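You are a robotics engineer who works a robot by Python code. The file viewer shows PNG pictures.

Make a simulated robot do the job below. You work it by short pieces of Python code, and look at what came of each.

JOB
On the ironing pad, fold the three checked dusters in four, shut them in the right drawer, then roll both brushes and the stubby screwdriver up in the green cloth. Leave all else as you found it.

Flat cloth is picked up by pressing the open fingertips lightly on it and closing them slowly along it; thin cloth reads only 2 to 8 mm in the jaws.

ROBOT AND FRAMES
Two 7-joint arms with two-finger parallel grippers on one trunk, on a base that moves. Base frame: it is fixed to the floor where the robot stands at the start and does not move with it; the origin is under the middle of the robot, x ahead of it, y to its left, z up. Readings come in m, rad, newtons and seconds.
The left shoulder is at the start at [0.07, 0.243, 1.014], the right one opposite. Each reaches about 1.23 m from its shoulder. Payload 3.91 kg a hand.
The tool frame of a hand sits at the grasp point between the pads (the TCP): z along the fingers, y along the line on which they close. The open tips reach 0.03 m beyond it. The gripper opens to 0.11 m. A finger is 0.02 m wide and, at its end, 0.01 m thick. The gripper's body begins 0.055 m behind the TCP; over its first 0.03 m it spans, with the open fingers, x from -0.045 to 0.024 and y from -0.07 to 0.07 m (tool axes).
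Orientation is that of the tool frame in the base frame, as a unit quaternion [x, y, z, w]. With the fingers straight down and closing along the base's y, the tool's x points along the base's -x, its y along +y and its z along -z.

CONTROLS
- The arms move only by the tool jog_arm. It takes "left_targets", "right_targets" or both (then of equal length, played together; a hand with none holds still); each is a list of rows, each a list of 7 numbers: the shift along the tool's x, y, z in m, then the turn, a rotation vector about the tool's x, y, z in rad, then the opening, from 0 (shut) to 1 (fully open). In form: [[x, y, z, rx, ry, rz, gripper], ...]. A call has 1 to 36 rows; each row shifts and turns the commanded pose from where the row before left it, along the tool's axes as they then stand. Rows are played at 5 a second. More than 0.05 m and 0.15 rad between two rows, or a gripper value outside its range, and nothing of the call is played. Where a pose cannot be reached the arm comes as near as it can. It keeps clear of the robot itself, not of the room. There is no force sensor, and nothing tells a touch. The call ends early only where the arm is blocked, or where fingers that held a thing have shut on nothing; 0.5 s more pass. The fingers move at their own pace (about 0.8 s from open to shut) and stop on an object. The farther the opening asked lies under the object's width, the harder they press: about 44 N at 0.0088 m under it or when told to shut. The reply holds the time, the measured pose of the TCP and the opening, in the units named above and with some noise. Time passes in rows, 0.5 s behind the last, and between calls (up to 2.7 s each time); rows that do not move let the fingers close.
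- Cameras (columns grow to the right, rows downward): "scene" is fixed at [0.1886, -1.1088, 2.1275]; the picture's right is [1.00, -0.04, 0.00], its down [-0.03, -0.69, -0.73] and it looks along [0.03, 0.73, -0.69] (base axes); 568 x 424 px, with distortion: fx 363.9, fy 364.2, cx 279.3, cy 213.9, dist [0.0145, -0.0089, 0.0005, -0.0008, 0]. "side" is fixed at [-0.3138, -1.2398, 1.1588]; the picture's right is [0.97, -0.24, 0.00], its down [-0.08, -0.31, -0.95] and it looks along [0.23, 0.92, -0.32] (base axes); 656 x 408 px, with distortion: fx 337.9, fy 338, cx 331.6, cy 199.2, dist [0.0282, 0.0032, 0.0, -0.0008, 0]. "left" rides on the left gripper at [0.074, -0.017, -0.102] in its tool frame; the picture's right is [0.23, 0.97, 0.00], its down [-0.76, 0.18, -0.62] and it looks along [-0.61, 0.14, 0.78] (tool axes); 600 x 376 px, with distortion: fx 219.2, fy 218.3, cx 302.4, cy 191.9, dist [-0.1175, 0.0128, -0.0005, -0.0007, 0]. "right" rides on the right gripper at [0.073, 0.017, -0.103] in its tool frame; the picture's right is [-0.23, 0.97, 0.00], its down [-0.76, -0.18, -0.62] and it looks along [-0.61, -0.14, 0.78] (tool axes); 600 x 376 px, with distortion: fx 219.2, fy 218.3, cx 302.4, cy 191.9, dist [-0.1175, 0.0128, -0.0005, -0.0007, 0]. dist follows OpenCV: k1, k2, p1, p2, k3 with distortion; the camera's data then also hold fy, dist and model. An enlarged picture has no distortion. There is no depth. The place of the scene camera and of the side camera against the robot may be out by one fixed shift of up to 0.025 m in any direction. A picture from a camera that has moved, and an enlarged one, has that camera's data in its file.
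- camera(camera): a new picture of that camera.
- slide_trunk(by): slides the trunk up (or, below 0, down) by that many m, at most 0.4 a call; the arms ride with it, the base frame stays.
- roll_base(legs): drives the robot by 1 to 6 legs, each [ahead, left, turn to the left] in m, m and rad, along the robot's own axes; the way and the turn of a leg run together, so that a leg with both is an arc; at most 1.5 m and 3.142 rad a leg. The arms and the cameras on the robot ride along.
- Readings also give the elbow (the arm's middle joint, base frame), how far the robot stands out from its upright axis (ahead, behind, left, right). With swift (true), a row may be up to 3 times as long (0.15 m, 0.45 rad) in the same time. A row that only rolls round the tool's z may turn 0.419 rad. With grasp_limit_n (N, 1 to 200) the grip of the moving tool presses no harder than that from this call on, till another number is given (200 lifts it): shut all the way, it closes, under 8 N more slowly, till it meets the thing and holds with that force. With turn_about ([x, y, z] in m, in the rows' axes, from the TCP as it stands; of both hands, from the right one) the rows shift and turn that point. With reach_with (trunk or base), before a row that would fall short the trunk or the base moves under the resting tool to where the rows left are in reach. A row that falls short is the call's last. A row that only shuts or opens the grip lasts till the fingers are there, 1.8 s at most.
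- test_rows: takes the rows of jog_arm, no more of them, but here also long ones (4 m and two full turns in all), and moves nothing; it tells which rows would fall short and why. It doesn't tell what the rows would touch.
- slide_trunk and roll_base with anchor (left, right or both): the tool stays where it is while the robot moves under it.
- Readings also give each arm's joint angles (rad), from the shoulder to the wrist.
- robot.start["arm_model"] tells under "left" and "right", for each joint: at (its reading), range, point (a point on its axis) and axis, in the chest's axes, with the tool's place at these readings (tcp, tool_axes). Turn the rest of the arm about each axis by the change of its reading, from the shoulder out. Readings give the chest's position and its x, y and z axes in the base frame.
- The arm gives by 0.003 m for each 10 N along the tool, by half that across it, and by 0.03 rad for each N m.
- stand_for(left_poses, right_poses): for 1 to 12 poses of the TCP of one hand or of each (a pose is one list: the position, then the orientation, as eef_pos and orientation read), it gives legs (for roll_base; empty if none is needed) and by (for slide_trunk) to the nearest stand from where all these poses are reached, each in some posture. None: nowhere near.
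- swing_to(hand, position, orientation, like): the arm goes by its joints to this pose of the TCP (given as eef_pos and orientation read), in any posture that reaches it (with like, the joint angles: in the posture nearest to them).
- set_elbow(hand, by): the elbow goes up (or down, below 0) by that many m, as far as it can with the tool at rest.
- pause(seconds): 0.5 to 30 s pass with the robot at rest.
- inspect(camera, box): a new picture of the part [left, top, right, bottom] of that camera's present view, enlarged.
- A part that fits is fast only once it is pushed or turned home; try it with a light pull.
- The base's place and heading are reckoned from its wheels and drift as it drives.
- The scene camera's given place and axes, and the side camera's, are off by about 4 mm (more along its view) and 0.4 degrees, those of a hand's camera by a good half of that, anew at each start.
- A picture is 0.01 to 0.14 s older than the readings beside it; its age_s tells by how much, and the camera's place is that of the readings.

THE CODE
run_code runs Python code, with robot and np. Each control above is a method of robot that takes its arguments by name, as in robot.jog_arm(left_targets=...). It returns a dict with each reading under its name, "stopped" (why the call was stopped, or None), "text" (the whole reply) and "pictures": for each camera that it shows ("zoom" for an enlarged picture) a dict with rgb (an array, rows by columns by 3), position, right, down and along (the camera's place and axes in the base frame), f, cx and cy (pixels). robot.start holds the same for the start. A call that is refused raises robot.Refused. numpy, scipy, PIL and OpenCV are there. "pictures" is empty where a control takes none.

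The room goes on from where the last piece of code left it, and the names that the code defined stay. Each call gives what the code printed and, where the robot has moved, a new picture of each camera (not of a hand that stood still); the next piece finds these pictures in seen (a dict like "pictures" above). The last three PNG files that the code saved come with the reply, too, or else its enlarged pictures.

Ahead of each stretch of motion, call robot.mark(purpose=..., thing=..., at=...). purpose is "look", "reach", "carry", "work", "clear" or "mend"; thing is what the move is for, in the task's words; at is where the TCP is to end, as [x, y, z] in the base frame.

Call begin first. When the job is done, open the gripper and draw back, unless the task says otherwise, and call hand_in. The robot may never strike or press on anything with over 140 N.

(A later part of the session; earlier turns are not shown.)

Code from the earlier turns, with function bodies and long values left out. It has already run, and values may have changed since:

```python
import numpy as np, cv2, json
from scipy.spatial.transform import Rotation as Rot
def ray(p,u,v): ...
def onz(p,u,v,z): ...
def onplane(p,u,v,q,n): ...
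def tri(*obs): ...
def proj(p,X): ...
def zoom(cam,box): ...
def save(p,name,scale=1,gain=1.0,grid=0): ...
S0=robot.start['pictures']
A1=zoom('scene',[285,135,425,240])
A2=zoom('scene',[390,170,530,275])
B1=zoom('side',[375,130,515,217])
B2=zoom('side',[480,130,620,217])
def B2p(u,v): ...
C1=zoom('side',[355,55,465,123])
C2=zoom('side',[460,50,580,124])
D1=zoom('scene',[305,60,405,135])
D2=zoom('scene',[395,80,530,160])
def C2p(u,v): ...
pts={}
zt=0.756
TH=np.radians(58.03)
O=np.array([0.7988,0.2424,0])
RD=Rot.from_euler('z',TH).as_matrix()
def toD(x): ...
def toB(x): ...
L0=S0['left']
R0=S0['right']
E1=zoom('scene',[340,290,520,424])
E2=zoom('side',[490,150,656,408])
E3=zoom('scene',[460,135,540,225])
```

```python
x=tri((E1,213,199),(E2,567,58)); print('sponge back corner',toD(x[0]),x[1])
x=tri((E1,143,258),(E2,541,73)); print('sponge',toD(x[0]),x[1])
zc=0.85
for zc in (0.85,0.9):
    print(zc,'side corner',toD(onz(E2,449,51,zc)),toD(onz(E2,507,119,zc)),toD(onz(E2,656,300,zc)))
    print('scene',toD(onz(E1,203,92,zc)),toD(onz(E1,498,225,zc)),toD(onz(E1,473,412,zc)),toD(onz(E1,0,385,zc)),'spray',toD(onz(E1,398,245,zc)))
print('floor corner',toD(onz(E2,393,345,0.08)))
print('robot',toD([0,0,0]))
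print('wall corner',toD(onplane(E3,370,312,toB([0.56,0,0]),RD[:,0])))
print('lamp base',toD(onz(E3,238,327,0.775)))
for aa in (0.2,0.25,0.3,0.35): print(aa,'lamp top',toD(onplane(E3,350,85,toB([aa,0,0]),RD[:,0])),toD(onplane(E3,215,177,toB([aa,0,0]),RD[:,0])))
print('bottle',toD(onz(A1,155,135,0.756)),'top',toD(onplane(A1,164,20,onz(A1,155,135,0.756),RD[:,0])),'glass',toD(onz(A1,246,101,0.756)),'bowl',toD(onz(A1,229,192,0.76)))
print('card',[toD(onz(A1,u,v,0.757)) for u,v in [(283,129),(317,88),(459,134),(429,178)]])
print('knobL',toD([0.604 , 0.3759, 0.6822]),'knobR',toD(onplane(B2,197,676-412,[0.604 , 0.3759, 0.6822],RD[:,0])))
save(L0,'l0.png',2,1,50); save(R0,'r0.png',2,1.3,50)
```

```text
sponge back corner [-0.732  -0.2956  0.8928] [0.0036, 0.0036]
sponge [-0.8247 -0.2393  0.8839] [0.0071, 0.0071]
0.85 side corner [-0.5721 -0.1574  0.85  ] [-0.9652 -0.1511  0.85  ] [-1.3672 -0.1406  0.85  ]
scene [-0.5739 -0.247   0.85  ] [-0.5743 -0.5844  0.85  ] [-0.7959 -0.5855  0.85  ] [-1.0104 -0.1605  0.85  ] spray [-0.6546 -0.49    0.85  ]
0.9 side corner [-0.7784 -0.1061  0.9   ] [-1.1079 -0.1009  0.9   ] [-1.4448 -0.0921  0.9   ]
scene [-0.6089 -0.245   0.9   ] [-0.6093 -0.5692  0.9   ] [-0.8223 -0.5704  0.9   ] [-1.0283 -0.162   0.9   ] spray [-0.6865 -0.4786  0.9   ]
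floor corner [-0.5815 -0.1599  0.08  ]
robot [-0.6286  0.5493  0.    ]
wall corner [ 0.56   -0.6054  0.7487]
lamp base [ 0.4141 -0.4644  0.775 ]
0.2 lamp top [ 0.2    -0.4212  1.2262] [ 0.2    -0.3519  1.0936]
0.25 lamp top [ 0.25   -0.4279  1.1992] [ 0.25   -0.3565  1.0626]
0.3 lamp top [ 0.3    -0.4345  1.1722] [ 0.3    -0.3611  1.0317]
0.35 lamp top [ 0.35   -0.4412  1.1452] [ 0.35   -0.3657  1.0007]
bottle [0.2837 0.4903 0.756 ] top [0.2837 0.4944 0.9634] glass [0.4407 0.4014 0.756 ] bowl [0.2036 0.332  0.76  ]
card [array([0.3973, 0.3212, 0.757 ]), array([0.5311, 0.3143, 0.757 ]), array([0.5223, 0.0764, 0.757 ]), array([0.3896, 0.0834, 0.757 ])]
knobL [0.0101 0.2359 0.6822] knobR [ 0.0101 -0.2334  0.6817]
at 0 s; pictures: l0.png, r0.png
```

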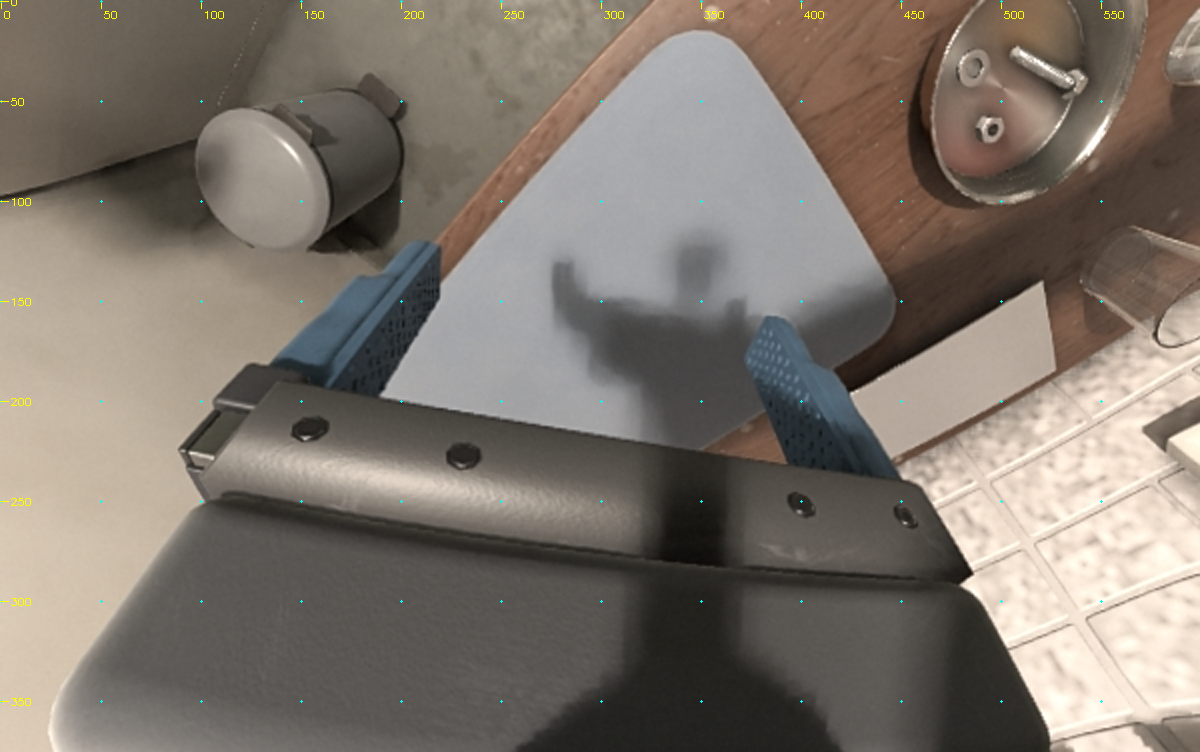

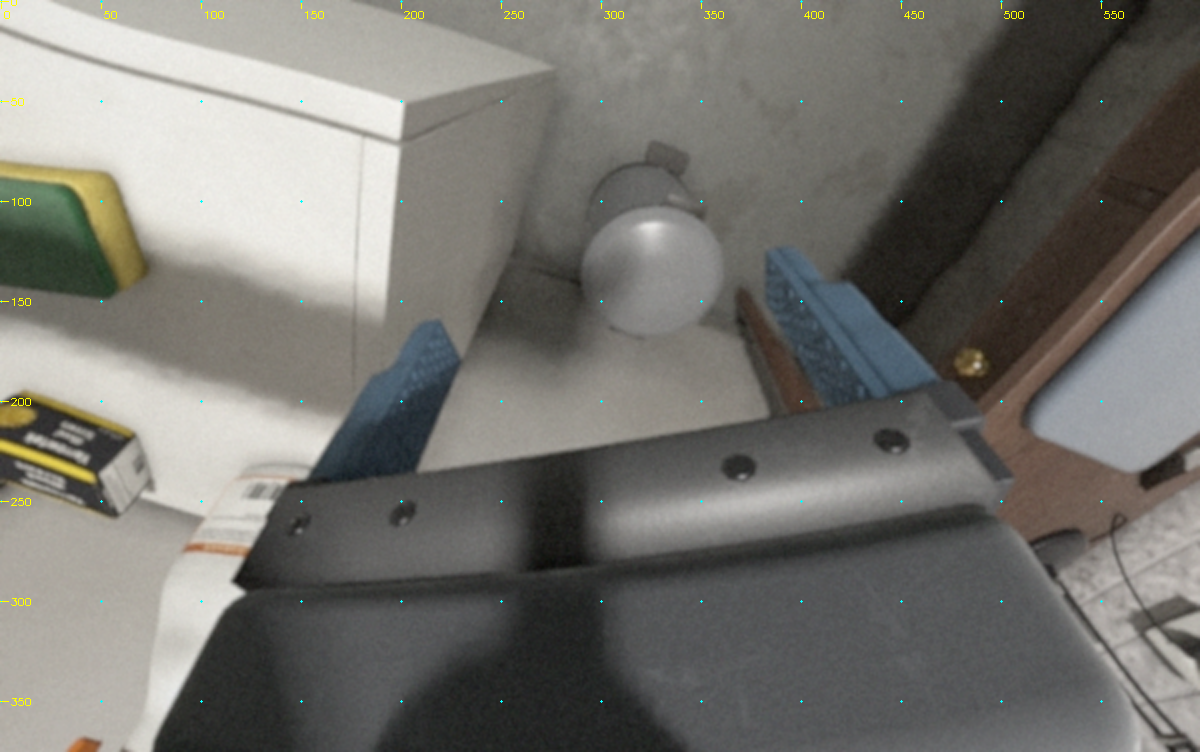

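```python
print('nut',tri((A1,245.5,185),(L0,494,64)))
print('washer',tri((A1,229.5,202),(L0,485.5,33)))
print('card FL',tri((A1,283,129),(L0,521,140)))
print('card BL',tri((A1,317,88),(L0,527,185)))
print('knobR',tri((B2,197,264),(R0,484,180)),toB([ 0.0101,-0.2334,0.6817]))
print('cab corner',tri((E2,449,51),(R0,202,51)), toD(tri((E2,449,51),(R0,202,51))[0]))
print('tip proj',proj(A1,[[0.7493,0.3227-0.065,0.9617],[0.7493,0.3227+0.055,0.9617]]),'seen (397.5,224),(373.5,165)')
print('right tip proj',proj(B2,[[0.6936-0.01,-0.2567-0.065,0.9353],[0.6936+0.01,-0.2567-0.065,0.9353]]), 'seen (366,114),(391,114)')
for n,p in (('L',L0),('R',R0)):
    tc=np.array(robot.start['left_eef_pos' if n=='L' else 'right_eef_pos'])
    print(n,proj(p,[tc+[-0.01,s*y,-0.03] for s in (1,-1) for y in (0.055,0.065)]))
AM=robot.start['arm_model']
def fk(side,q,full=False):
    m=AM[side]; R=np.eye(3); t=np.zeros(3); P=[];AX=[]
    for i in range(7):
        p=np.array(m['point'][i]); a=np.array(m['axis'][i]); a=a/np.linalg.norm(a)
        P.append(R@p+t); AX.append(R@a)
        Ri=Rot.from_rotvec(a*(q[i]-m['at'][i])).as_matrix()
        t=R@(p-Ri@p)+t; R=R@Ri
    x=R@np.array(m['tcp'])+t; Rt=R@np.array(m['tool_axes']).T
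    return (x,Rt,np.array(P),np.array(AX)) if full else (x,Rt)
print(fk('left',AM['left']['at'],True))
print(fk('left',[0,0,0,0,0,0,0],True)); print(fk('right',[0,0,0,0,0,0,0],True))
```

```text
nut (array([0.6377, 0.5526, 0.8034]), [0.0002, 0.0002])
washer (array([0.6099, 0.5231, 0.7968]), [0.0007, 0.0007])
card FL (array([0.7123, 0.6655, 0.8173]), [0.0013, 0.0013])
card BL (array([0.7968, 0.815 , 0.7842]), [0.0043, 0.0043])
knobR (array([0.9782, 0.1065, 0.6895]), [0.0027, 0.0027]) [1.0021 0.1274 0.6817]
cab corner (array([ 0.6173, -0.332 ,  0.8519]), [0.0044, 0.0044]) [-0.5834 -0.1502  0.8519]
tip proj [[391.4333 230.0199]
 [369.0634 170.4242]] seen (397.5,224),(373.5,165)
right tip proj [[355.8612 122.4099]
 [378.8844 121.0957]] seen (366,114),(391,114)
L [[379.1418 163.185 ]
 [391.5737 166.0246]
 [220.4116 130.1639]
 [205.0328 127.2867]]
R [[382.8648 125.9584]
 [398.3075 123.0162]
 [223.2652 160.0276]
 [210.7665 162.9726]]
(array([ 0.7311,  0.3222, -0.0076]), array([[-0.9999, -0.0005,  0.0156],
       [-0.0005,  1.    ,  0.0016],
       [-0.0156,  0.0016, -0.9999]]), array([[0.0608, 0.1556, 0.0013],
       [0.0608, 0.2422, 0.0014],
       [0.1465, 0.3768, 0.0308],
       [0.3766, 0.6701, 0.1066],
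       [0.5071, 0.5754, 0.1365],
       [0.7281, 0.3219, 0.1824],
       [0.729 , 0.322 , 0.1274]]), array([[ 0.    , -1.    , -0.0003],
       [-0.3249, -0.0002,  0.9458],
       [-0.5284, -0.8293, -0.1817],
       [ 0.2562,  0.0483, -0.9654],
       [-0.6511,  0.7468, -0.1354],
       [-0.7526, -0.6584, -0.0127],
       [-0.0156, -0.0016,  0.9999]]))
(array([ 0.0719,  0.2428, -1.2287]), array([[-1.    , -0.0002,  0.009 ],
       [-0.0002,  1.    ,  0.0004],
       [-0.009 ,  0.0004, -1.    ]]), array([[ 0.0608,  0.1556,  0.0013],
       [ 0.0609,  0.2422,  0.0013],
       [ 0.0623,  0.2423, -0.1609],
       [ 0.1028,  0.2425, -0.5392],
       [ 0.0672,  0.2426, -0.6993],
       [ 0.0702,  0.2427, -1.0387],
       [ 0.0707,  0.2428, -1.0937]]), array([[ 0.    , -1.    , -0.0003],
       [ 1.    ,  0.0001,  0.009 ],
       [-0.0091, -0.0004,  1.    ],
       [ 0.0002, -1.    , -0.0004],
       [-0.009 , -0.0004,  1.    ],
       [ 0.0002, -1.    , -0.0003],
       [-0.009 , -0.0004,  1.    ]]))
(array([ 0.0719, -0.2424, -1.2285]), array([[-1.    ,  0.0002,  0.0089],
       [ 0.0002,  1.    ,  0.0004],
       [-0.0089,  0.0004, -1.    ]]), array([[ 0.0608, -0.1561,  0.0013],
       [ 0.0607, -0.2428,  0.0013],
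       [ 0.0622, -0.2428, -0.1609],
       [ 0.1028, -0.2427, -0.5391],
       [ 0.0671, -0.2426, -0.6992],
       [ 0.0701, -0.2425, -1.0386],
       [ 0.0707, -0.2425, -1.0936]]), array([[ 0.    , -1.    , -0.0003],
       [-1.    , -0.0001, -0.009 ],
       [ 0.0089,  0.0003, -1.    ],
       [-0.    , -1.    , -0.0003],
       [ 0.0089,  0.0003, -1.    ],
       [-0.0001, -1.    , -0.0003],
       [ 0.0089,  0.0004, -1.    ]]))
at 0 s; pictures: none, as the robot has not moved
```

```python
def ori(p,y=0,r=0):
    # desk-frame orientation: pitch down p, yaw left y, roll r about fingers (deg); r=0: closing level, camera under/behind
    R0_=np.array([[0,0,1],[0,1,0],[-1,0,0.]])
    return Rot.from_euler('ZY',[y,p],degrees=True).as_matrix()@R0_@Rot.from_euler('z',r,degrees=True).as_matrix()
def ik(side,q,x,R,qref=None,it=60,k=0.0):
    q=np.array(q,float); rg=np.array(AM[side]['range'])
    for _ in range(it):
        xc,Rc,P,AX=fk(side,q,True)
        e=np.r_[x-xc,Rot.from_matrix(R@Rc.T).as_rotvec()]
        J=np.vstack([np.cross(AX,xc-P).T,AX.T])
        Jp=J.T@np.linalg.inv(J@J.T+1e-5*np.eye(6))
        dq=Jp@e
        if qref is not None and _<it-8: dq+=k*(np.eye(7)-Jp@J)@(np.array(qref)-q)
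        dq*=min(1,0.3/(np.abs(dq).max()+1e-9))
        q=np.clip(q+dq,rg[:,0]+0.02,rg[:,1]-0.02)
        if np.linalg.norm(e)<1e-5 and (qref is None): break
    return q,np.linalg.norm(e[:3]),np.linalg.norm(e[3:])
def simpath(side,q,chest,poses,n=12,Rc=np.eye(3),k=0.0):
    x0,R0_=fk(side,q); out=[]
    for name,x,R in poses:
        x=Rc.T@(np.array(x)-chest); R=Rc.T@R
        rv=Rot.from_matrix(R0_.T@R).as_rotvec()
        for i in range(1,n+1):
            q,e1,e2=ik(side,q,x0+(x-x0)*i/n,R0_@Rot.from_rotvec(rv*i/n).as_matrix(),qref=AM[side]['at'] if k else None,k=k,it=20)
        P=fk(side,q,True)[2]
        print(side[0],name.ljust(10),np.round(q,2),'err %.3f %.3f'%(e1,e2),'elbow',np.round(Rc@P[3]+chest,2),'wrist',np.round(Rc@P[5]+chest,2))
        x0,R0_=x,R
    return q
ch=np.array([-0.54,0.22,1.13])
for k in (0,0.1):
  simpath('left',AM['left']['at'],ch,[('red',[0.47,0.65,1.13],ori(-30,0,90)),('up',[0.33,0.65,1.35],ori(10,0,90)),('hang',[0.1,0.1,1.03],ori(55,0,90)),('lay',[0.08,0.1,0.8],ori(55,0,90)),('beige',[0.47,0.12,1.13],ori(-30,0,90)),('fold2',[0.1,0.1,0.8],ori(90,0,0))],k=k)
  simpath('right',AM['right']['at'],ch,[('red',[0.47,0.47,1.13],ori(-30,0,-90)),('up',[0.33,0.47,1.35],ori(10,0,-90)),('hang',[0.1,-0.08,1.03],ori(55,0,-90)),('lay',[0.08,-0.08,0.8],ori(55,0,-90)),('beige',[0.47,-0.07,1.13],ori(-30,0,-90)),('fold2',[0.1,-0.1,0.8],ori(90,0,0)),('knob',[0.0,-0.233,0.676],ori(30,0,0)),('open',[-0.22,-0.233,0.676],ori(30,0,0))],k=k)
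```

```text
l red        [ 1.75  0.9  -2.04  1.5  -0.86 -0.99  0.94] err 0.000 0.000 elbow [-0.12  0.87  1.18] wrist [0.31 0.65 1.03]
l up         [ 2.62  0.97 -2.47  1.82  0.73 -0.58 -0.14] err 0.000 0.000 elbow [-0.29  0.9   1.4 ] wrist [0.14 0.65 1.38]
l hang       [ 2.27  0.15 -2.14  2.07  1.38 -1.04  0.38] err 0.000 0.000 elbow [-0.06  0.51  1.47] wrist [-0.01  0.1   1.19]
l lay        [ 1.97  0.   -2.32  2.05  0.97 -1.05  0.72] err 0.000 0.000 elbow [0.03 0.44 1.32] wrist [-0.03  0.1   0.96]
l beige      [ 2.01 -0.08 -2.55  1.34  0.02 -1.45  0.97] err 0.000 0.000 elbow [0.02 0.4  1.34] wrist [0.31 0.12 1.04]
l fold2      [ 1.36  0.32 -1.62  1.82  1.36 -1.51  1.51] err 0.000 0.000 elbow [0.04 0.6  1.03] wrist [0.1  0.1  0.99]
r red        [ 1.96 -0.34 -2.55  1.08 -2.84  1.37 -2.21] err 0.015 0.110 elbow [-0.01  0.18  1.3 ] wrist [0.29 0.49 1.05]
r up         [ 2.44 -0.12 -2.22  1.44 -2.1   1.   -2.83] err 0.000 0.000 elbow [-0.12  0.07  1.53] wrist [0.14 0.47 1.38]
r hang       [ 2.61  0.92 -2.55  2.34 -1.92  0.85 -2.98] err 0.073 0.326 elbow [-0.28 -0.44  1.41] wrist [-0.02 -0.06  1.23]
r lay        [ 2.02  0.98 -2.55  2.32 -2.55  0.93 -2.98] err 0.000 0.000 elbow [-0.18 -0.46  1.24] wrist [-0.03 -0.08  0.96]
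r beige      [ 2.2   0.32 -2.55  1.66 -2.84  1.37 -1.82] err 0.108 0.659 elbow [-0.04 -0.17  1.41] wrist [0.27 0.1  1.13]
r fold2      [ 1.94  0.96 -2.35  2.06 -1.59  1.07 -2.13] err 0.000 0.000 elbow [-0.16 -0.45  1.23] wrist [ 0.1  -0.1   0.99]
r knob       [ 0.8   1.47 -1.66  2.32 -2.84  0.9  -1.29] err 0.108 0.725 elbow [-0.42 -0.56  1.07] wrist [-0.18 -0.21  0.79]
r open       [ 0.52  1.69 -1.89  2.49 -2.84  1.28 -1.06] err 0.235 1.295 elbow [-0.5  -0.56  1.15] wrist [-0.41 -0.23  0.79]
l red        [ 1.96  0.8  -2.39  1.5  -0.74 -1.12  1.08] err 0.000 0.000 elbow [-0.1   0.83  1.26] wrist [0.31 0.65 1.04]
l up         [ 2.12  1.13 -1.79  1.82  0.78 -0.8  -0.5 ] err 0.000 0.000 elbow [-0.25  0.94  1.26] wrist [0.14 0.65 1.38]
l hang       [ 1.9   0.3  -1.79  2.07  1.2  -1.45  0.25] err 0.000 0.000 elbow [0.02 0.59 1.3 ] wrist [-0.01  0.1   1.19]
l lay        [ 1.65  0.22 -2.02  2.05  0.85 -1.37  0.45] err 0.000 0.000 elbow [0.06 0.55 1.16] wrist [-0.03  0.1   0.96]
l beige      [ 1.98 -0.04 -2.48  1.34 -0.03 -1.45  0.92] err 0.000 0.000 elbow [0.03 0.42 1.32] wrist [0.31 0.12 1.03]
l fold2      [ 1.48  0.3  -1.75  1.82  1.45 -1.39  1.54] err 0.000 0.000 elbow [0.05 0.59 1.08] wrist [0.1  0.1  0.99]
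r red        [ 1.96 -0.34 -2.55  1.08 -2.84  1.37 -2.21] err 0.015 0.110 elbow [-0.01  0.18  1.3 ] wrist [0.29 0.49 1.05]
r up         [ 2.24 -0.01 -1.95  1.44 -2.29  1.2  -2.98] err 0.000 0.007 elbow [-0.05  0.01  1.46] wrist [0.14 0.47 1.38]
r hang       [ 2.59  0.93 -2.55  2.34 -1.93  0.87 -2.98] err 0.058 0.329 elbow [-0.28 -0.45  1.41] wrist [-0.01 -0.06  1.23]
r lay        [ 1.99  1.   -2.52  2.32 -2.55  0.95 -2.98] err 0.000 0.028 elbow [-0.18 -0.47  1.23] wrist [-0.03 -0.08  0.96]
r beige      [ 2.19  0.32 -2.55  1.65 -2.84  1.37 -1.83] err 0.099 0.662 elbow [-0.04 -0.17  1.41] wrist [0.27 0.09 1.13]
r fold2      [ 1.47  1.09 -1.74  2.06 -1.73  1.36 -2.16] err 0.000 0.000 elbow [-0.2  -0.49  1.1 ] wrist [ 0.1  -0.1   0.99]
r knob       [ 0.83  1.47 -1.7   2.32 -2.84  0.9  -1.28] err 0.108 0.726 elbow [-0.41 -0.56  1.07] wrist [-0.18 -0.21  0.79]
r open       [ 1.5   1.79 -2.55  2.49 -2.84  0.98 -1.16] err 0.077 1.074 elbow [-0.58 -0.56  1.11] wrist [-0.33 -0.23  0.82]
at 0 s; pictures: none, as the robot has not moved
```

```python
ST={}
def upd(r):
    ST.update({k:v for k,v in r.items() if k not in('pictures','text')}); ST['pics']=r.get('pictures',{})
    if r.get('stopped'): print('STOPPED:',r['stopped']); print(r['text'])
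    return r
upd(robot.start)
def pose(side):
    return toD(ST[side+'_eef_pos']), RD.T@Rot.from_quat(ST[side+'_orientation']).as_matrix()
def show():
    for s in('left','right'):
        x,R=pose(s); print(s[0],'tcp',x,'z',np.round(R[:,2],2),'x',np.round(R[:,0],2),'w',ST[s+'_grip_width'],'elb',np.round(toD(ST[s+'_elbow']),2),'q',np.round(ST[s+'_joint angles'],2))
    print('t',ST['time'],'chest',toD(ST['chest position']),'head',np.degrees(ST['robot x, y, heading'][2]-TH))
robot.mark(purpose='reach',thing='red checked duster',at=list(toB([0.2,0.54,1.11])))
r=upd(robot.slide_trunk(by=0.12))
r=upd(robot.roll_base(legs=[[0,0,float(TH)],[0.08,-0.32,0]]))
print(r['text']); show()
```

```text
time: 7.0
left_eef_pos: [0.4591, 0.6937, 1.1112]
left_orientation: [-0.473, 0.881, -0.001, -0.002]
left_grip_width: 0.11
left_joint angles: [1.894, 0.981, -1.658, 1.827, 1.785, -1.698, 0.853]
left_elbow: [-0.03, 0.583, 1.236]
right_eef_pos: [0.911, 0.3266, 1.0863]
right_orientation: [-0.473, 0.881, -0.002, 0.0]
right_grip_width: 0.11
right_joint angles: [1.784, 0.96, -1.538, 1.99, -1.381, 1.707, -2.098]
right_elbow: [1.092, -0.142, 1.207]
trunk travel left (down, up): [-0.579, 0.361]
robot x, y, heading: [0.3185, -0.1104, 0.989]
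stands out: [0.81, 0.27, 0.76, 0.74]
chest position: [0.3197, -0.1004, 1.133]
chest axes: [[0.5531, 0.8331, -0.0089], [-0.8331, 0.5531, -0.0018], [0.0034, 0.0084, 1.0]]
l tcp [0.203  0.5271 1.1112] z [-0.  0. -1.] x [-1.    0.03  0.  ] w 0.11 elb [-0.15  0.88  1.24] q [ 1.89  0.98 -1.66  1.83  1.78 -1.7   0.85]
r tcp [ 0.1308 -0.0506  1.0863] z [-0. -0. -1.] x [-1.    0.03  0.  ] w 0.11 elb [-0.17 -0.45  1.21] q [ 1.78  0.96 -1.54  1.99 -1.38  1.71 -2.1 ]
t 7.0 chest [-0.5445  0.2249  1.133 ] head -1.3644740615615867
at 7 s; pictures: scene, right, left, side
```

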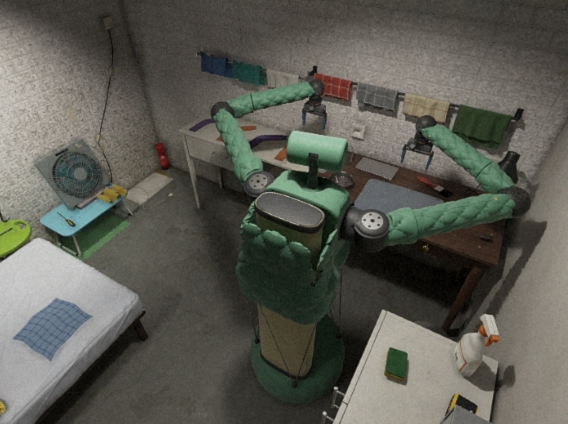

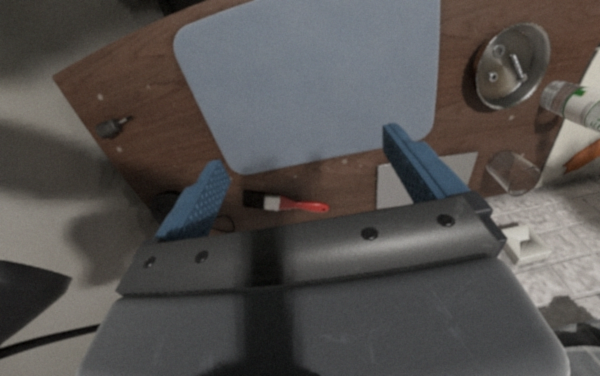

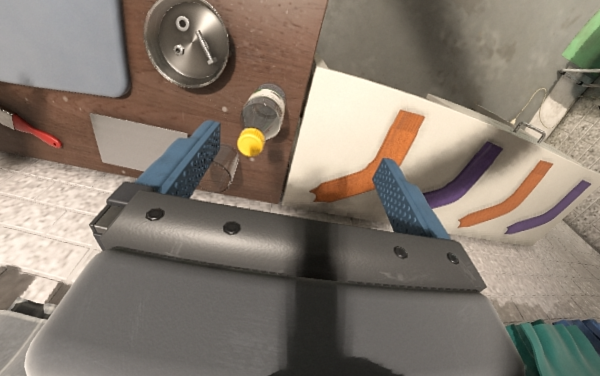

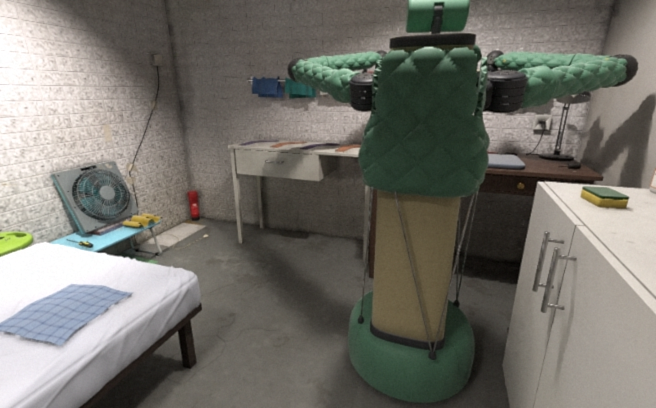

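```python
P1=dict(seen)
ZL=zoom('left',[0,0,300,190]); ZR=zoom('right',[290,0,590,190]); ZR2=zoom('right',[40,20,340,240])
save(ZL,'zl.png',2,1,50); save(ZR,'zr.png',2,1.3,50); save(ZR2,'zr2.png',2,1.3,50)
```

```text
at 7 s; pictures: zl.png, zr.png, zr2.png
```

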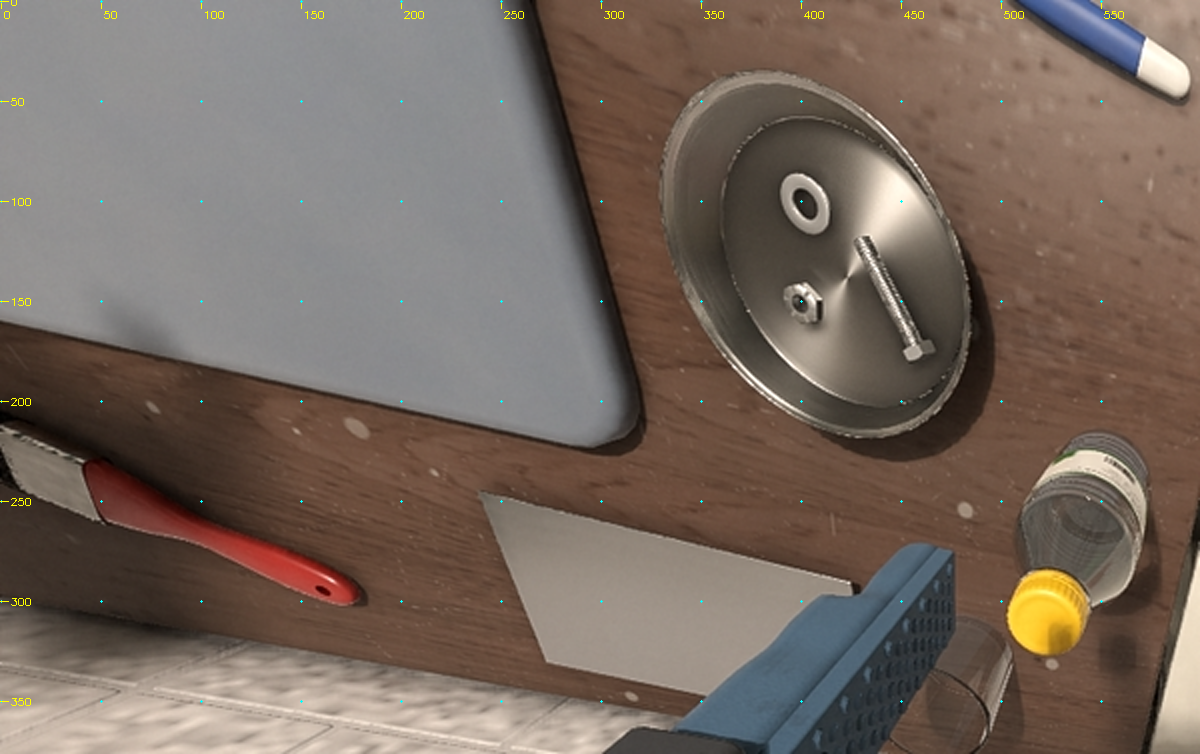

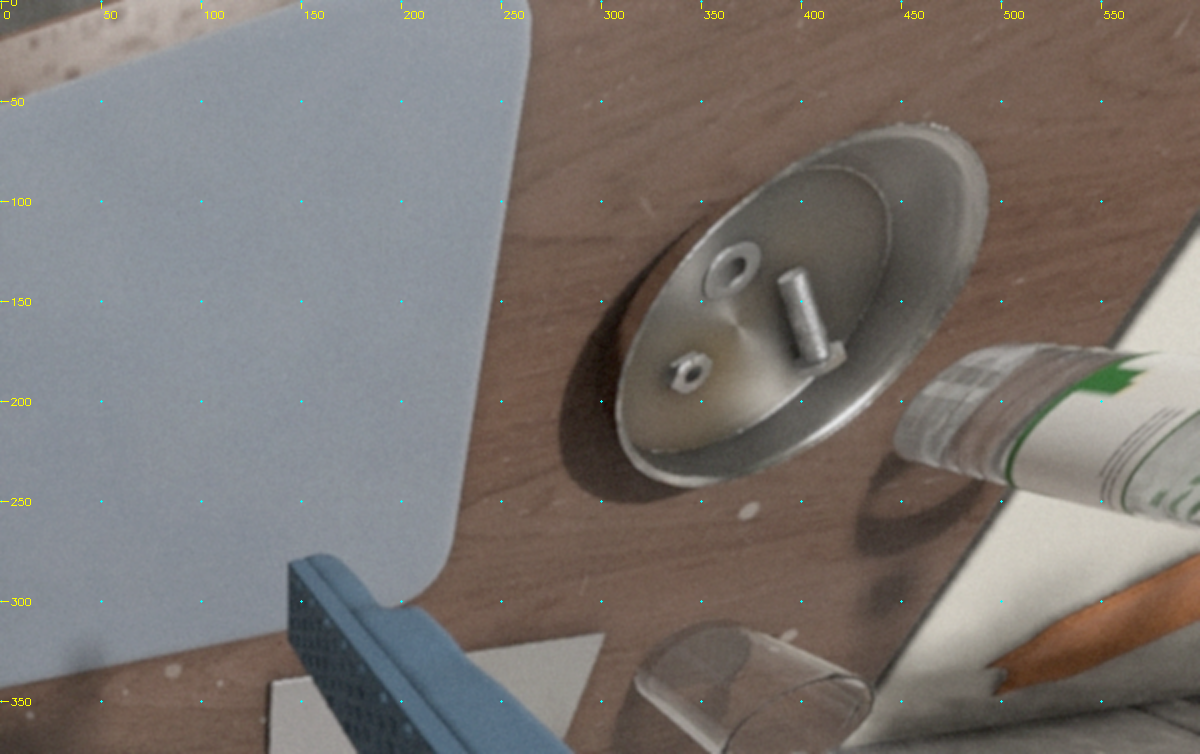

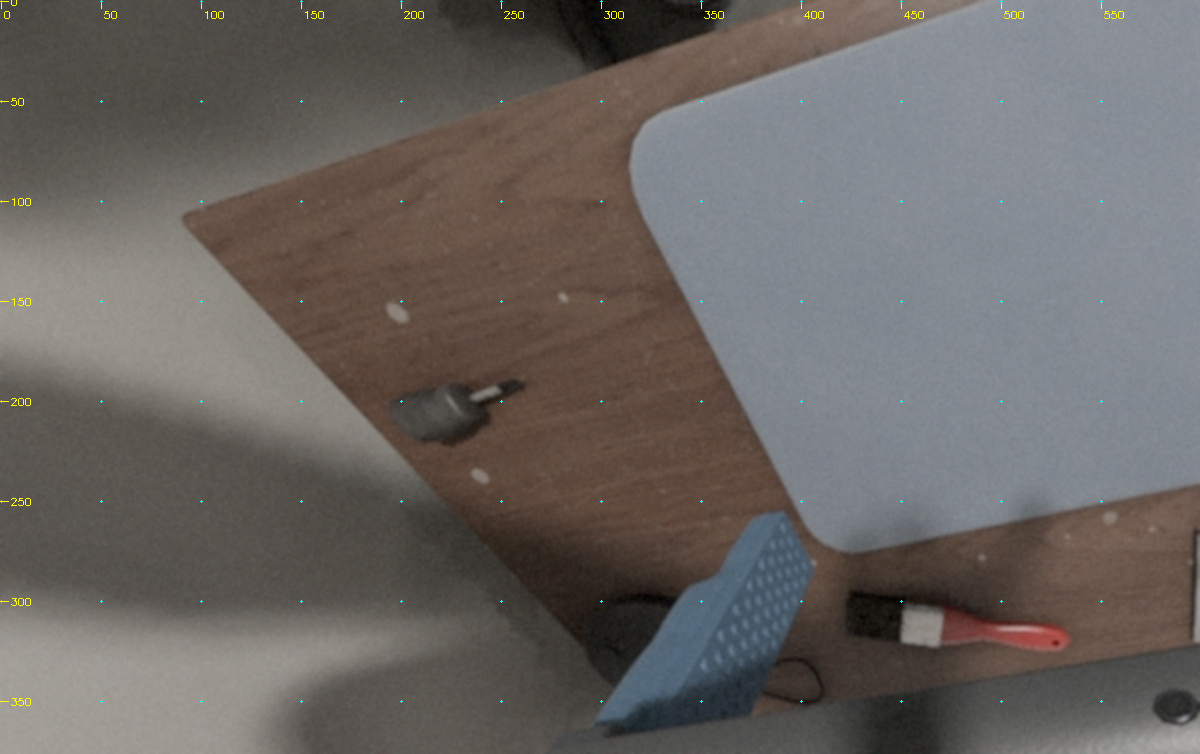

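```python
def T(*o):
    x,e=tri(*o); return toD(x),e
print('spot1',T((ZL,482.5,254.5),(ZR,373.5,255)))
print('spot2',T((ZL,178,213.5),(ZR,86,335)), T((ZL,178,213.5),(ZR2,554.5,258.5)))
print('spot3',T((ZL,76,203),(ZR2,490.5,278.5)), 'scene',toD(onz(A2,136,87,0.756)))
print('spot4',T((ZL,525.5,332),(ZR,394,317.5)),'scene',toD(onz(A1,206,96,0.756)))
print('washer',T((ZL,402,101),(ZR,366,135)),'scene',toD(onz(A1,229.5,202,0.76)))
print('card FR',T((ZL,239.5,245.5),(ZR,136,340)))
print('brush hole',T((ZL,161,295),(ZR2,528,321)),'scene',toD(onz(A2,123,29,0.768)))
print('cap',T((ZL,522,309),(A1,164,20)))
z0=0.752
print('desk FR',toD(onz(ZR2,89,108,z0)),'front',toD(onz(ZR2,390,0,z0)),toD(onz(ZR,0,19,z0)),'right',toD(onz(ZR2,290,322,z0)))
print('spot5',toD(onz(ZR2,198.5,156,z0)),'scene',toD(onz(A2,361,307,0.756)))
print('pad', [toD(onz(p,u,v,0.765)) for p,u,v in [(ZR2,340,52),(ZR2,485,0),(ZR,0,47),(ZR,140,0),(ZR2,320,105),(ZR2,400,255),(ZR2,440,274),(ZR2,595,243),(ZL,0,161),(ZL,265,219),(ZL,315,180),(ZL,264,0),(ZR,262,40)]])
F1=zoom('side',[510,70,620,180]); save(F1,'f1.png',2,1.3,50)
F2=zoom('right',[0,200,200,376]); save(F2,'f2.png',1.5,1.5,50)
```

```text
spot1 (array([0.3017, 0.3807, 0.7563]), [0.0026, 0.0026])
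spot2 (array([ 0.3268, -0.0055,  0.7565]), [0.0022, 0.0022]) (array([ 0.3268, -0.0056,  0.7564]), [0.0022, 0.0022])
spot3 (array([ 0.339 , -0.1259,  0.7564]), [0.0023, 0.0023]) scene [ 0.3693 -0.1129  0.756 ]
spot4 (array([0.4141, 0.4471, 0.7567]), [0.0023, 0.0023]) scene [0.4214 0.4631 0.756 ]
washer (array([0.1519, 0.3076, 0.7739]), [0.0023, 0.0023]) scene [0.182  0.3221 0.76  ]
card FR (array([0.3481, 0.0669, 0.7695]), [0.0014, 0.0014])
brush hole (array([ 0.4483, -0.0783,  0.7716]), [0.0019, 0.0019]) scene [ 0.4812 -0.0626  0.768 ]
cap (array([0.2471, 0.4785, 0.989 ]), [0.0016, 0.0016])
desk FR [-0.0433 -0.5556  0.752 ] front [-0.0315 -0.132   0.752 ] [-0.0241 -0.0357  0.752 ] right [ 0.3441 -0.5706  0.752 ]
spot5 [ 0.0379 -0.4694  0.752 ] scene [ 0.0782 -0.4622  0.756 ]
pad [array([-0.0063, -0.204 ,  0.765 ]), array([-0.0035, -0.0332,  0.765 ]), array([-0.0049, -0.0409,  0.765 ]), array([-0.0009,  0.0866,  0.765 ]), array([ 0.031 , -0.2578,  0.765 ]), array([ 0.2499, -0.2611,  0.765 ]), array([ 0.3037, -0.2098,  0.765 ]), array([0.3116, 0.0628, 0.765 ]), array([ 0.299 , -0.1637,  0.765 ]), array([0.3058, 0.1113, 0.765 ]), array([0.2464, 0.1888, 0.765 ]), array([0.1011, 0.1914, 0.765 ]), array([0.0527, 0.1947, 0.765 ])]
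at 7 s; pictures: f1.png, f2.png
```

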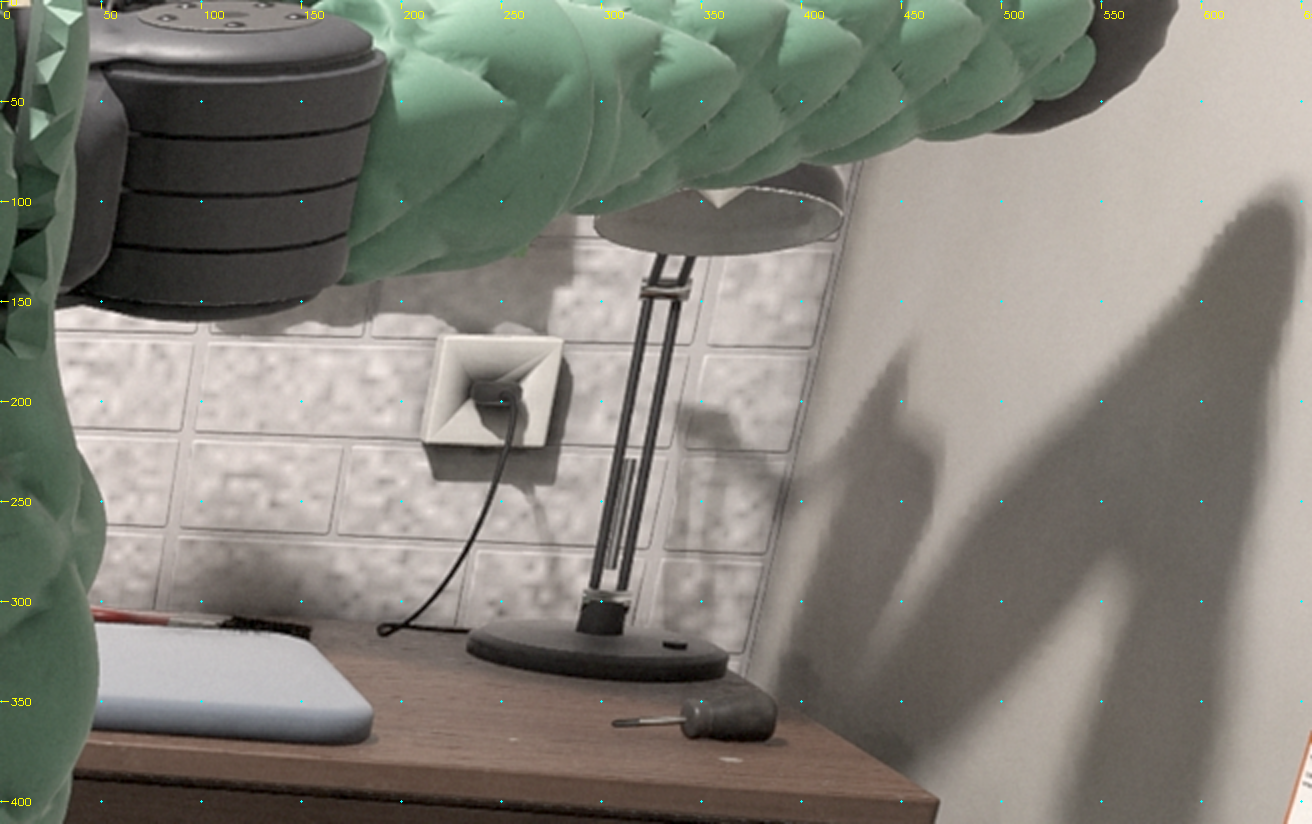

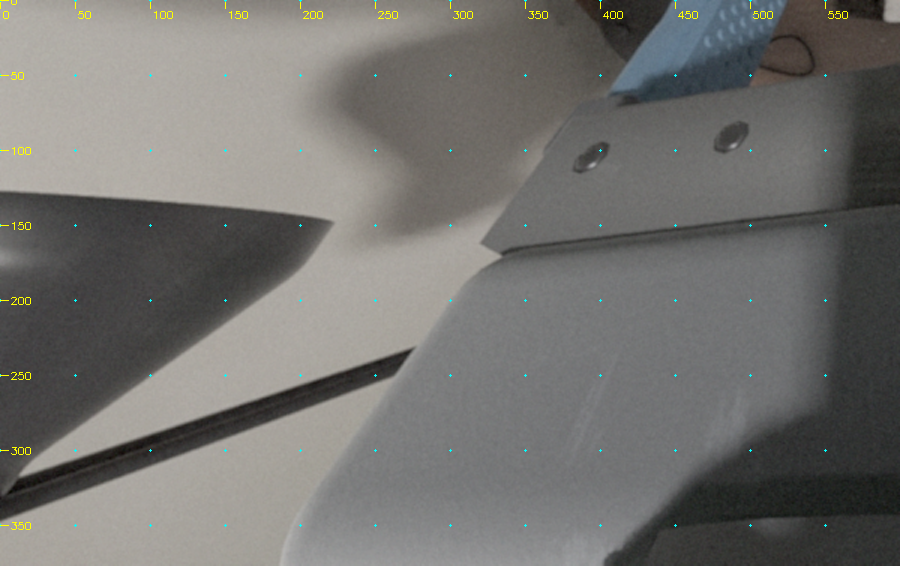

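```python
TH0=TH; O0=O.copy(); RD0=RD.copy()
def toD0(x): return (np.array(x)-O0)@RD0
def fixcam(p):
    # a fixed camera's picture, expressed in the desk frame
    q=dict(p); q['position']=toD0(p['position'])
    for k in('right','down','along'): q[k]=np.array(p[k])@RD0
    return q
def handcam(p):
    q=dict(p); q['position']=toD(p['position'])
    for k in('right','down','along'): q[k]=np.array(p[k])@RD
    return q
def refit(Hb,Sd):
    global TH,O,RD
    Hb=np.array(Hb)[:,:2]; Sd=np.array(Sd)[:,:2]
    h=Hb-Hb.mean(0); s=Sd-Sd.mean(0)
    TH=np.arctan2((s[:,0]*h[:,1]-s[:,1]*h[:,0]).sum(),(s*h).sum()); RD=Rot.from_euler('z',TH).as_matrix()
    O=np.r_[Hb.mean(0)-RD[:2,:2]@Sd.mean(0),0]
    print('TH',np.degrees(TH),'O',O,'res',np.round((Hb-O[:2])@RD[:2,:2]-Sd,4))
z0=0.756
Hb=[tri((ZL,76,203),(ZR2,490.5,278.5))[0],tri((ZL,525.5,332),(ZR,394,317.5))[0],onz(ZR2,198.5,156,z0),onz(ZR2,89,108,z0),onz(ZR2,281,148,z0),onz(ZR2,239.5,237.5,z0)]
Sd=[toD0(onz(p,u,v,z0)) for p,u,v in [(A2,136,87),(A1,206,96),(A2,361,307),(A2,431,378),(A2,262.5,263),(A2,410,259)]]
refit(Hb,Sd)
print('pad', [toD(onz(p,u,v,0.768)) for p,u,v in [(ZR2,340,52),(ZR2,485,0),(ZR,140,0),(ZR2,320,105),(ZR2,400,255),(ZR2,440,274),(ZR2,595,243),(ZL,0,161),(ZL,265,219),(ZL,315,180),(ZL,264,0),(ZR,262,40)]])
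print('cap',tri((handcam(ZL),522,309),(fixcam(A1),164,19)))
print('shade left rim',tri((fixcam(F1),296,113),(fixcam(E3),215,177)),'right',tri((fixcam(F1),421,107),(fixcam(E3),366,222)))
d1=fixcam(D1)
for aa in (0.47,0.48,0.49): print(aa,'red hem',[onplane(d1,u,v,[aa,0,0],[1,0,0]) for u,v in [(50,173),(103,180),(148,196),(193,209),(249,223)]])
show()
```

```text
TH 56.01363995450344 O [0.7864 0.2217 0.    ] res [[-0.002   0.0003]
 [ 0.0008 -0.0004]
 [ 0.0002 -0.0002]
 [ 0.0011  0.001 ]
 [-0.     -0.0013]
 [-0.0001  0.0006]]
pad [array([ 0.0254, -0.2015,  0.768 ]), array([ 0.0222, -0.0319,  0.768 ]), array([0.0206, 0.087 , 0.768 ]), array([ 0.0642, -0.2536,  0.768 ]), array([ 0.2816, -0.2493,  0.768 ]), array([ 0.3332, -0.1964,  0.768 ]), array([0.3315, 0.0743, 0.768 ]), array([ 0.3273, -0.1473,  0.768 ]), array([0.3245, 0.1259, 0.768 ]), array([0.2629, 0.2009, 0.768 ]), array([0.1185, 0.1983, 0.768 ]), array([0.07  , 0.1961, 0.768 ])]
cap (array([0.2603, 0.4856, 0.9805]), [0.0002, 0.0002])
shade left rim (array([ 0.2094, -0.3548,  1.0869]), [0.0022, 0.0022]) right (array([ 0.1888, -0.49  ,  1.0969]), [0.0023, 0.0023])
0.47 red hem [array([0.47  , 0.6751, 1.1501]), array([0.47  , 0.6129, 1.1565]), array([0.47  , 0.5602, 1.151 ]), array([0.47  , 0.5085, 1.1489]), array([0.47  , 0.4457, 1.1485])]
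0.48 red hem [array([0.48  , 0.6796, 1.145 ]), array([0.48  , 0.6171, 1.1515]), array([0.48  , 0.5641, 1.146 ]), array([0.48  , 0.5122, 1.1438]), array([0.48  , 0.4491, 1.1435])]
0.49 red hem [array([0.49  , 0.6841, 1.14  ]), array([0.49  , 0.6213, 1.1465]), array([0.49 , 0.568, 1.141]), array([0.49  , 0.5158, 1.1388]), array([0.49  , 0.4524, 1.1384])]
l tcp [0.2084 0.5353 1.1112] z [-0.  0. -1.] x [-1.   -0.01  0.  ] w 0.11 elb [-0.16  0.88  1.24] q [ 1.89  0.98 -1.66  1.83  1.78 -1.7   0.85]
r tcp [ 0.1566 -0.0446  1.0863] z [-0. -0. -1.] x [-1.   -0.01  0.  ] w 0.11 elb [-0.13 -0.46  1.21] q [ 1.78  0.96 -1.54  1.99 -1.38  1.71 -2.1 ]
t 7.0 chest [-0.528  0.207  1.133] head 0.6518859839349799
at 7 s; pictures: none, as the robot has not moved
```

```python
CMD={}
def sync(side=None):
    for s in ([side] if side else ('left','right')):
        x,R=pose(s); g=CMD[s][2] if s in CMD else 1.0
        CMD[s]=[x,R,g]
sync()
def tip2tcp(t,R): return np.array(t,float)-0.03*R[:,2]
def W(t,R,w=None): return [tip2tcp(t,R),R,None if w is None else min(1,w/0.11)]
def tipof(side,cmd=True):
    x,R=(CMD[side][:2] if cmd else pose(side)); return x+0.03*R[:,2]
def plan(segs):
    # segs: list of dict(left=W,right=W,v=m per row,n=rows); interpolates the fingertip in straight lines
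    cur={s:list(CMD[s]) for s in CMD}; sides=[s for s in('left','right') if any(s in g for g in segs)]
    P={s:[] for s in sides}
    for g in segs:
        n=g.get('n',1); v=g.get('v',0.042)
        for s in sides:
            if s in g:
                x,R,gr=g[s]; ang=np.linalg.norm(Rot.from_matrix(cur[s][1].T@R).as_rotvec())
                n=max(n,int(np.ceil(np.linalg.norm(x-cur[s][0])/v-1e-6)),int(np.ceil(ang/g.get('vr',0.14)-1e-6)))
        for s in sides:
            x0,R0_,g0=cur[s]; x,R,gr=g.get(s,cur[s]); gr=g0 if gr is None else gr
            rv=Rot.from_matrix(R0_.T@R).as_rotvec(); t0=x0+0.03*R0_[:,2]; t1=x+0.03*R[:,2]
            for i in range(1,n+1):
                Ri=R0_@Rot.from_rotvec(rv*i/n).as_matrix()
                P[s].append([t0+(t1-t0)*i/n-0.03*Ri[:,2],Ri,g0+(gr-g0)*i/n])
            cur[s]=[x,R,gr]
    return P
def torows(P):
    out={}
    for s,L in P.items():
        x,R,_=CMD[s]; rows=[]
        for xi,Ri,g in L:
            rows.append([float(v) for v in np.r_[R.T@(xi-x),Rot.from_matrix(R.T@Ri).as_rotvec(),np.clip(g,0,1)]]); x,R=xi,Ri
        out[s+'_targets']=rows
    return out
def test(segs):
    P=plan(segs); n=len(next(iter(P.values()))); print('rows',n)
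    print(robot.test_rows(**torows({s:L[:36] for s,L in P.items()}))['text'])
def play(P,**kw):
    n=len(next(iter(P.values()))); k=int(np.ceil(n/36)); m=int(np.ceil(n/k))
    for i in range(0,n,m):
        Q={s:L[i:i+m] for s,L in P.items()}
        r=upd(robot.jog_arm(**torows(Q),**kw))
        bad=bool(r.get('stopped'))
        for s in Q:
            CMD[s]=list(Q[s][-1]); x,R=pose(s); e=x-CMD[s][0]; er=Rot.from_matrix(R@CMD[s][1].T).as_rotvec()
            if np.linalg.norm(e)>0.0025 or np.linalg.norm(er)>0.02: print(s,'off',e,er)
            if np.linalg.norm(e)>0.012: bad=True
        if bad:
            print(r['text']); raise RuntimeError('move fell short')
    return r
def go(segs,**kw): return play(plan(segs),**kw)
def mark(purpose,thing,at): robot.mark(purpose=purpose,thing=thing,at=[float(v) for v in toB(at)])
def chestD(): return toD(ST['chest position']), RD.T@np.array(ST['chest axes']).T
def solve(side,w,q0,qref=None):
    c,Rc=chestD(); return ik(side,q0,Rc.T@(w[0]-c),Rc.T@w[1],qref=qref,k=0.2,it=100)
def joints(side,q):
    c,Rc=chestD(); x,R,P,_=fk(side,q,True); return Rc@P[3]+c,Rc@P[5]+c,Rc@x+c,Rc@R
print(joints('left',ST['left_joint angles']))
wl=W([0.40,0.66,1.145],ori(-25,0,90),0.05); wr=W([0.38,0.465,1.17],ori(-20,0,-90),0.05)
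test([dict(left=wl)])
qr,e1,e2=solve('right',wr,[1.8,0.1,-1.8,1.3,-0.8,-1.0,0.9],[1.78,0.3,-1.7,1.5,-0.8,-1.0,0.9]); print(qr,e1,e2)
q0=np.array(ST['right_joint angles'])
for t in np.linspace(0,1,9):
    e,w,x,R=joints('right',q0+(qr-q0)*t); print(np.round(e,2),np.round(w,2),np.round(x,2),np.round(R[:,2],2))
```

```text
(array([-0.1566,  0.8809,  1.235 ]), array([0.1982, 0.5355, 1.3084]), array([0.1995, 0.5355, 1.1184]), array([[-1.    , -0.0084,  0.0066],
       [-0.0084,  1.    ,  0.0003],
       [-0.0066,  0.0002, -1.    ]]))
rows 17
every row is in reach
[ 1.6703  0.0426 -1.7639  1.499  -0.2521 -1.5151  0.2145] 3.1031676915590914e-16 3.4641273045017604e-16
[-0.13 -0.45  1.21] [ 0.15 -0.04  1.28] [ 0.15 -0.04  1.09] [ 0.01 -0.   -1.  ]
[-0.08 -0.41  1.21] [0.17 0.01 1.27] [0.18 0.09 1.09] [ 0.03  0.38 -0.92]
[-0.04 -0.37  1.21] [0.2  0.07 1.25] [0.21 0.21 1.11] [ 0.05  0.7  -0.71]
[-0.01 -0.31  1.21] [0.21 0.14 1.22] [0.23 0.31 1.14] [ 0.12  0.9  -0.42]
[ 0.02 -0.26  1.21] [0.22 0.2  1.2 ] [0.27 0.38 1.18] [ 0.27  0.96 -0.11]
[ 0.05 -0.2   1.2 ] [0.22 0.27 1.17] [0.31 0.43 1.2 ] [0.47 0.87 0.15]
[ 0.06 -0.14  1.2 ] [0.21 0.33 1.15] [0.34 0.46 1.21] [0.68 0.66 0.31]
[ 0.07 -0.08  1.19] [0.2  0.4  1.12] [0.36 0.47 1.19] [0.86 0.35 0.37]
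[ 0.07 -0.02  1.18] [0.17 0.46 1.09] [0.35 0.47 1.16] [0.94 0.   0.34]
at 7 s; pictures: scene, side
```

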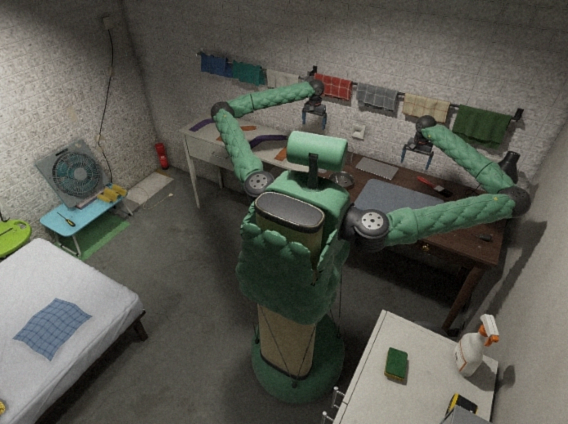

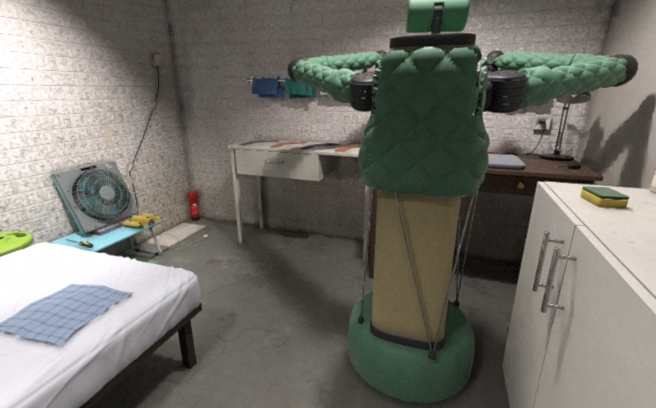

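```python
mark('reach','red checked duster',wl[0])
go([dict(left=wl)])
def swing(side,w,like=None):
    kw={} if like is None else dict(like=[float(v) for v in like])
    r=upd(robot.swing_to(hand=side,position=[float(v) for v in toB(w[0])],orientation=[float(v) for v in Rot.from_matrix(RD@w[1]).as_quat()],**kw))
    CMD[side][0]=w[0].copy(); CMD[side][1]=w[1].copy(); return r
mark('reach','red checked duster',wr[0])
r=swing('right',wr,qr); show()
```

```text
left off [-0.0002 -0.0022  0.0018] [ 0.0029 -0.0057 -0.002 ]
Traceback (most recent call last):
  File "code16", line 9, in <module>
    r=swing('right',wr,qr); show()
  File "code16", line 6, in swing
    r=upd(robot.swing_to(hand=side,position=[float(v) for v in toB(w[0])],orientation=[float(v) for v in Rot.from_matrix(RD@w[1]).as_quat()],**kw))
          ~~~~~~~~~~~~~~^^^^^^^^^^^^^^^^^^^^^^^^^^^^^^^^^^^^^^^^^^^^^^^^^^^^^^^^^^^^^^^^^^^^^^^^^^^^^^^^^^^^^^^^^^^^^^^^^^^^^^^^^^^^^^^^^^^^^^^^^^
Refused: it found no way there; nothing moved
at 11 s; pictures: scene, left, side
```

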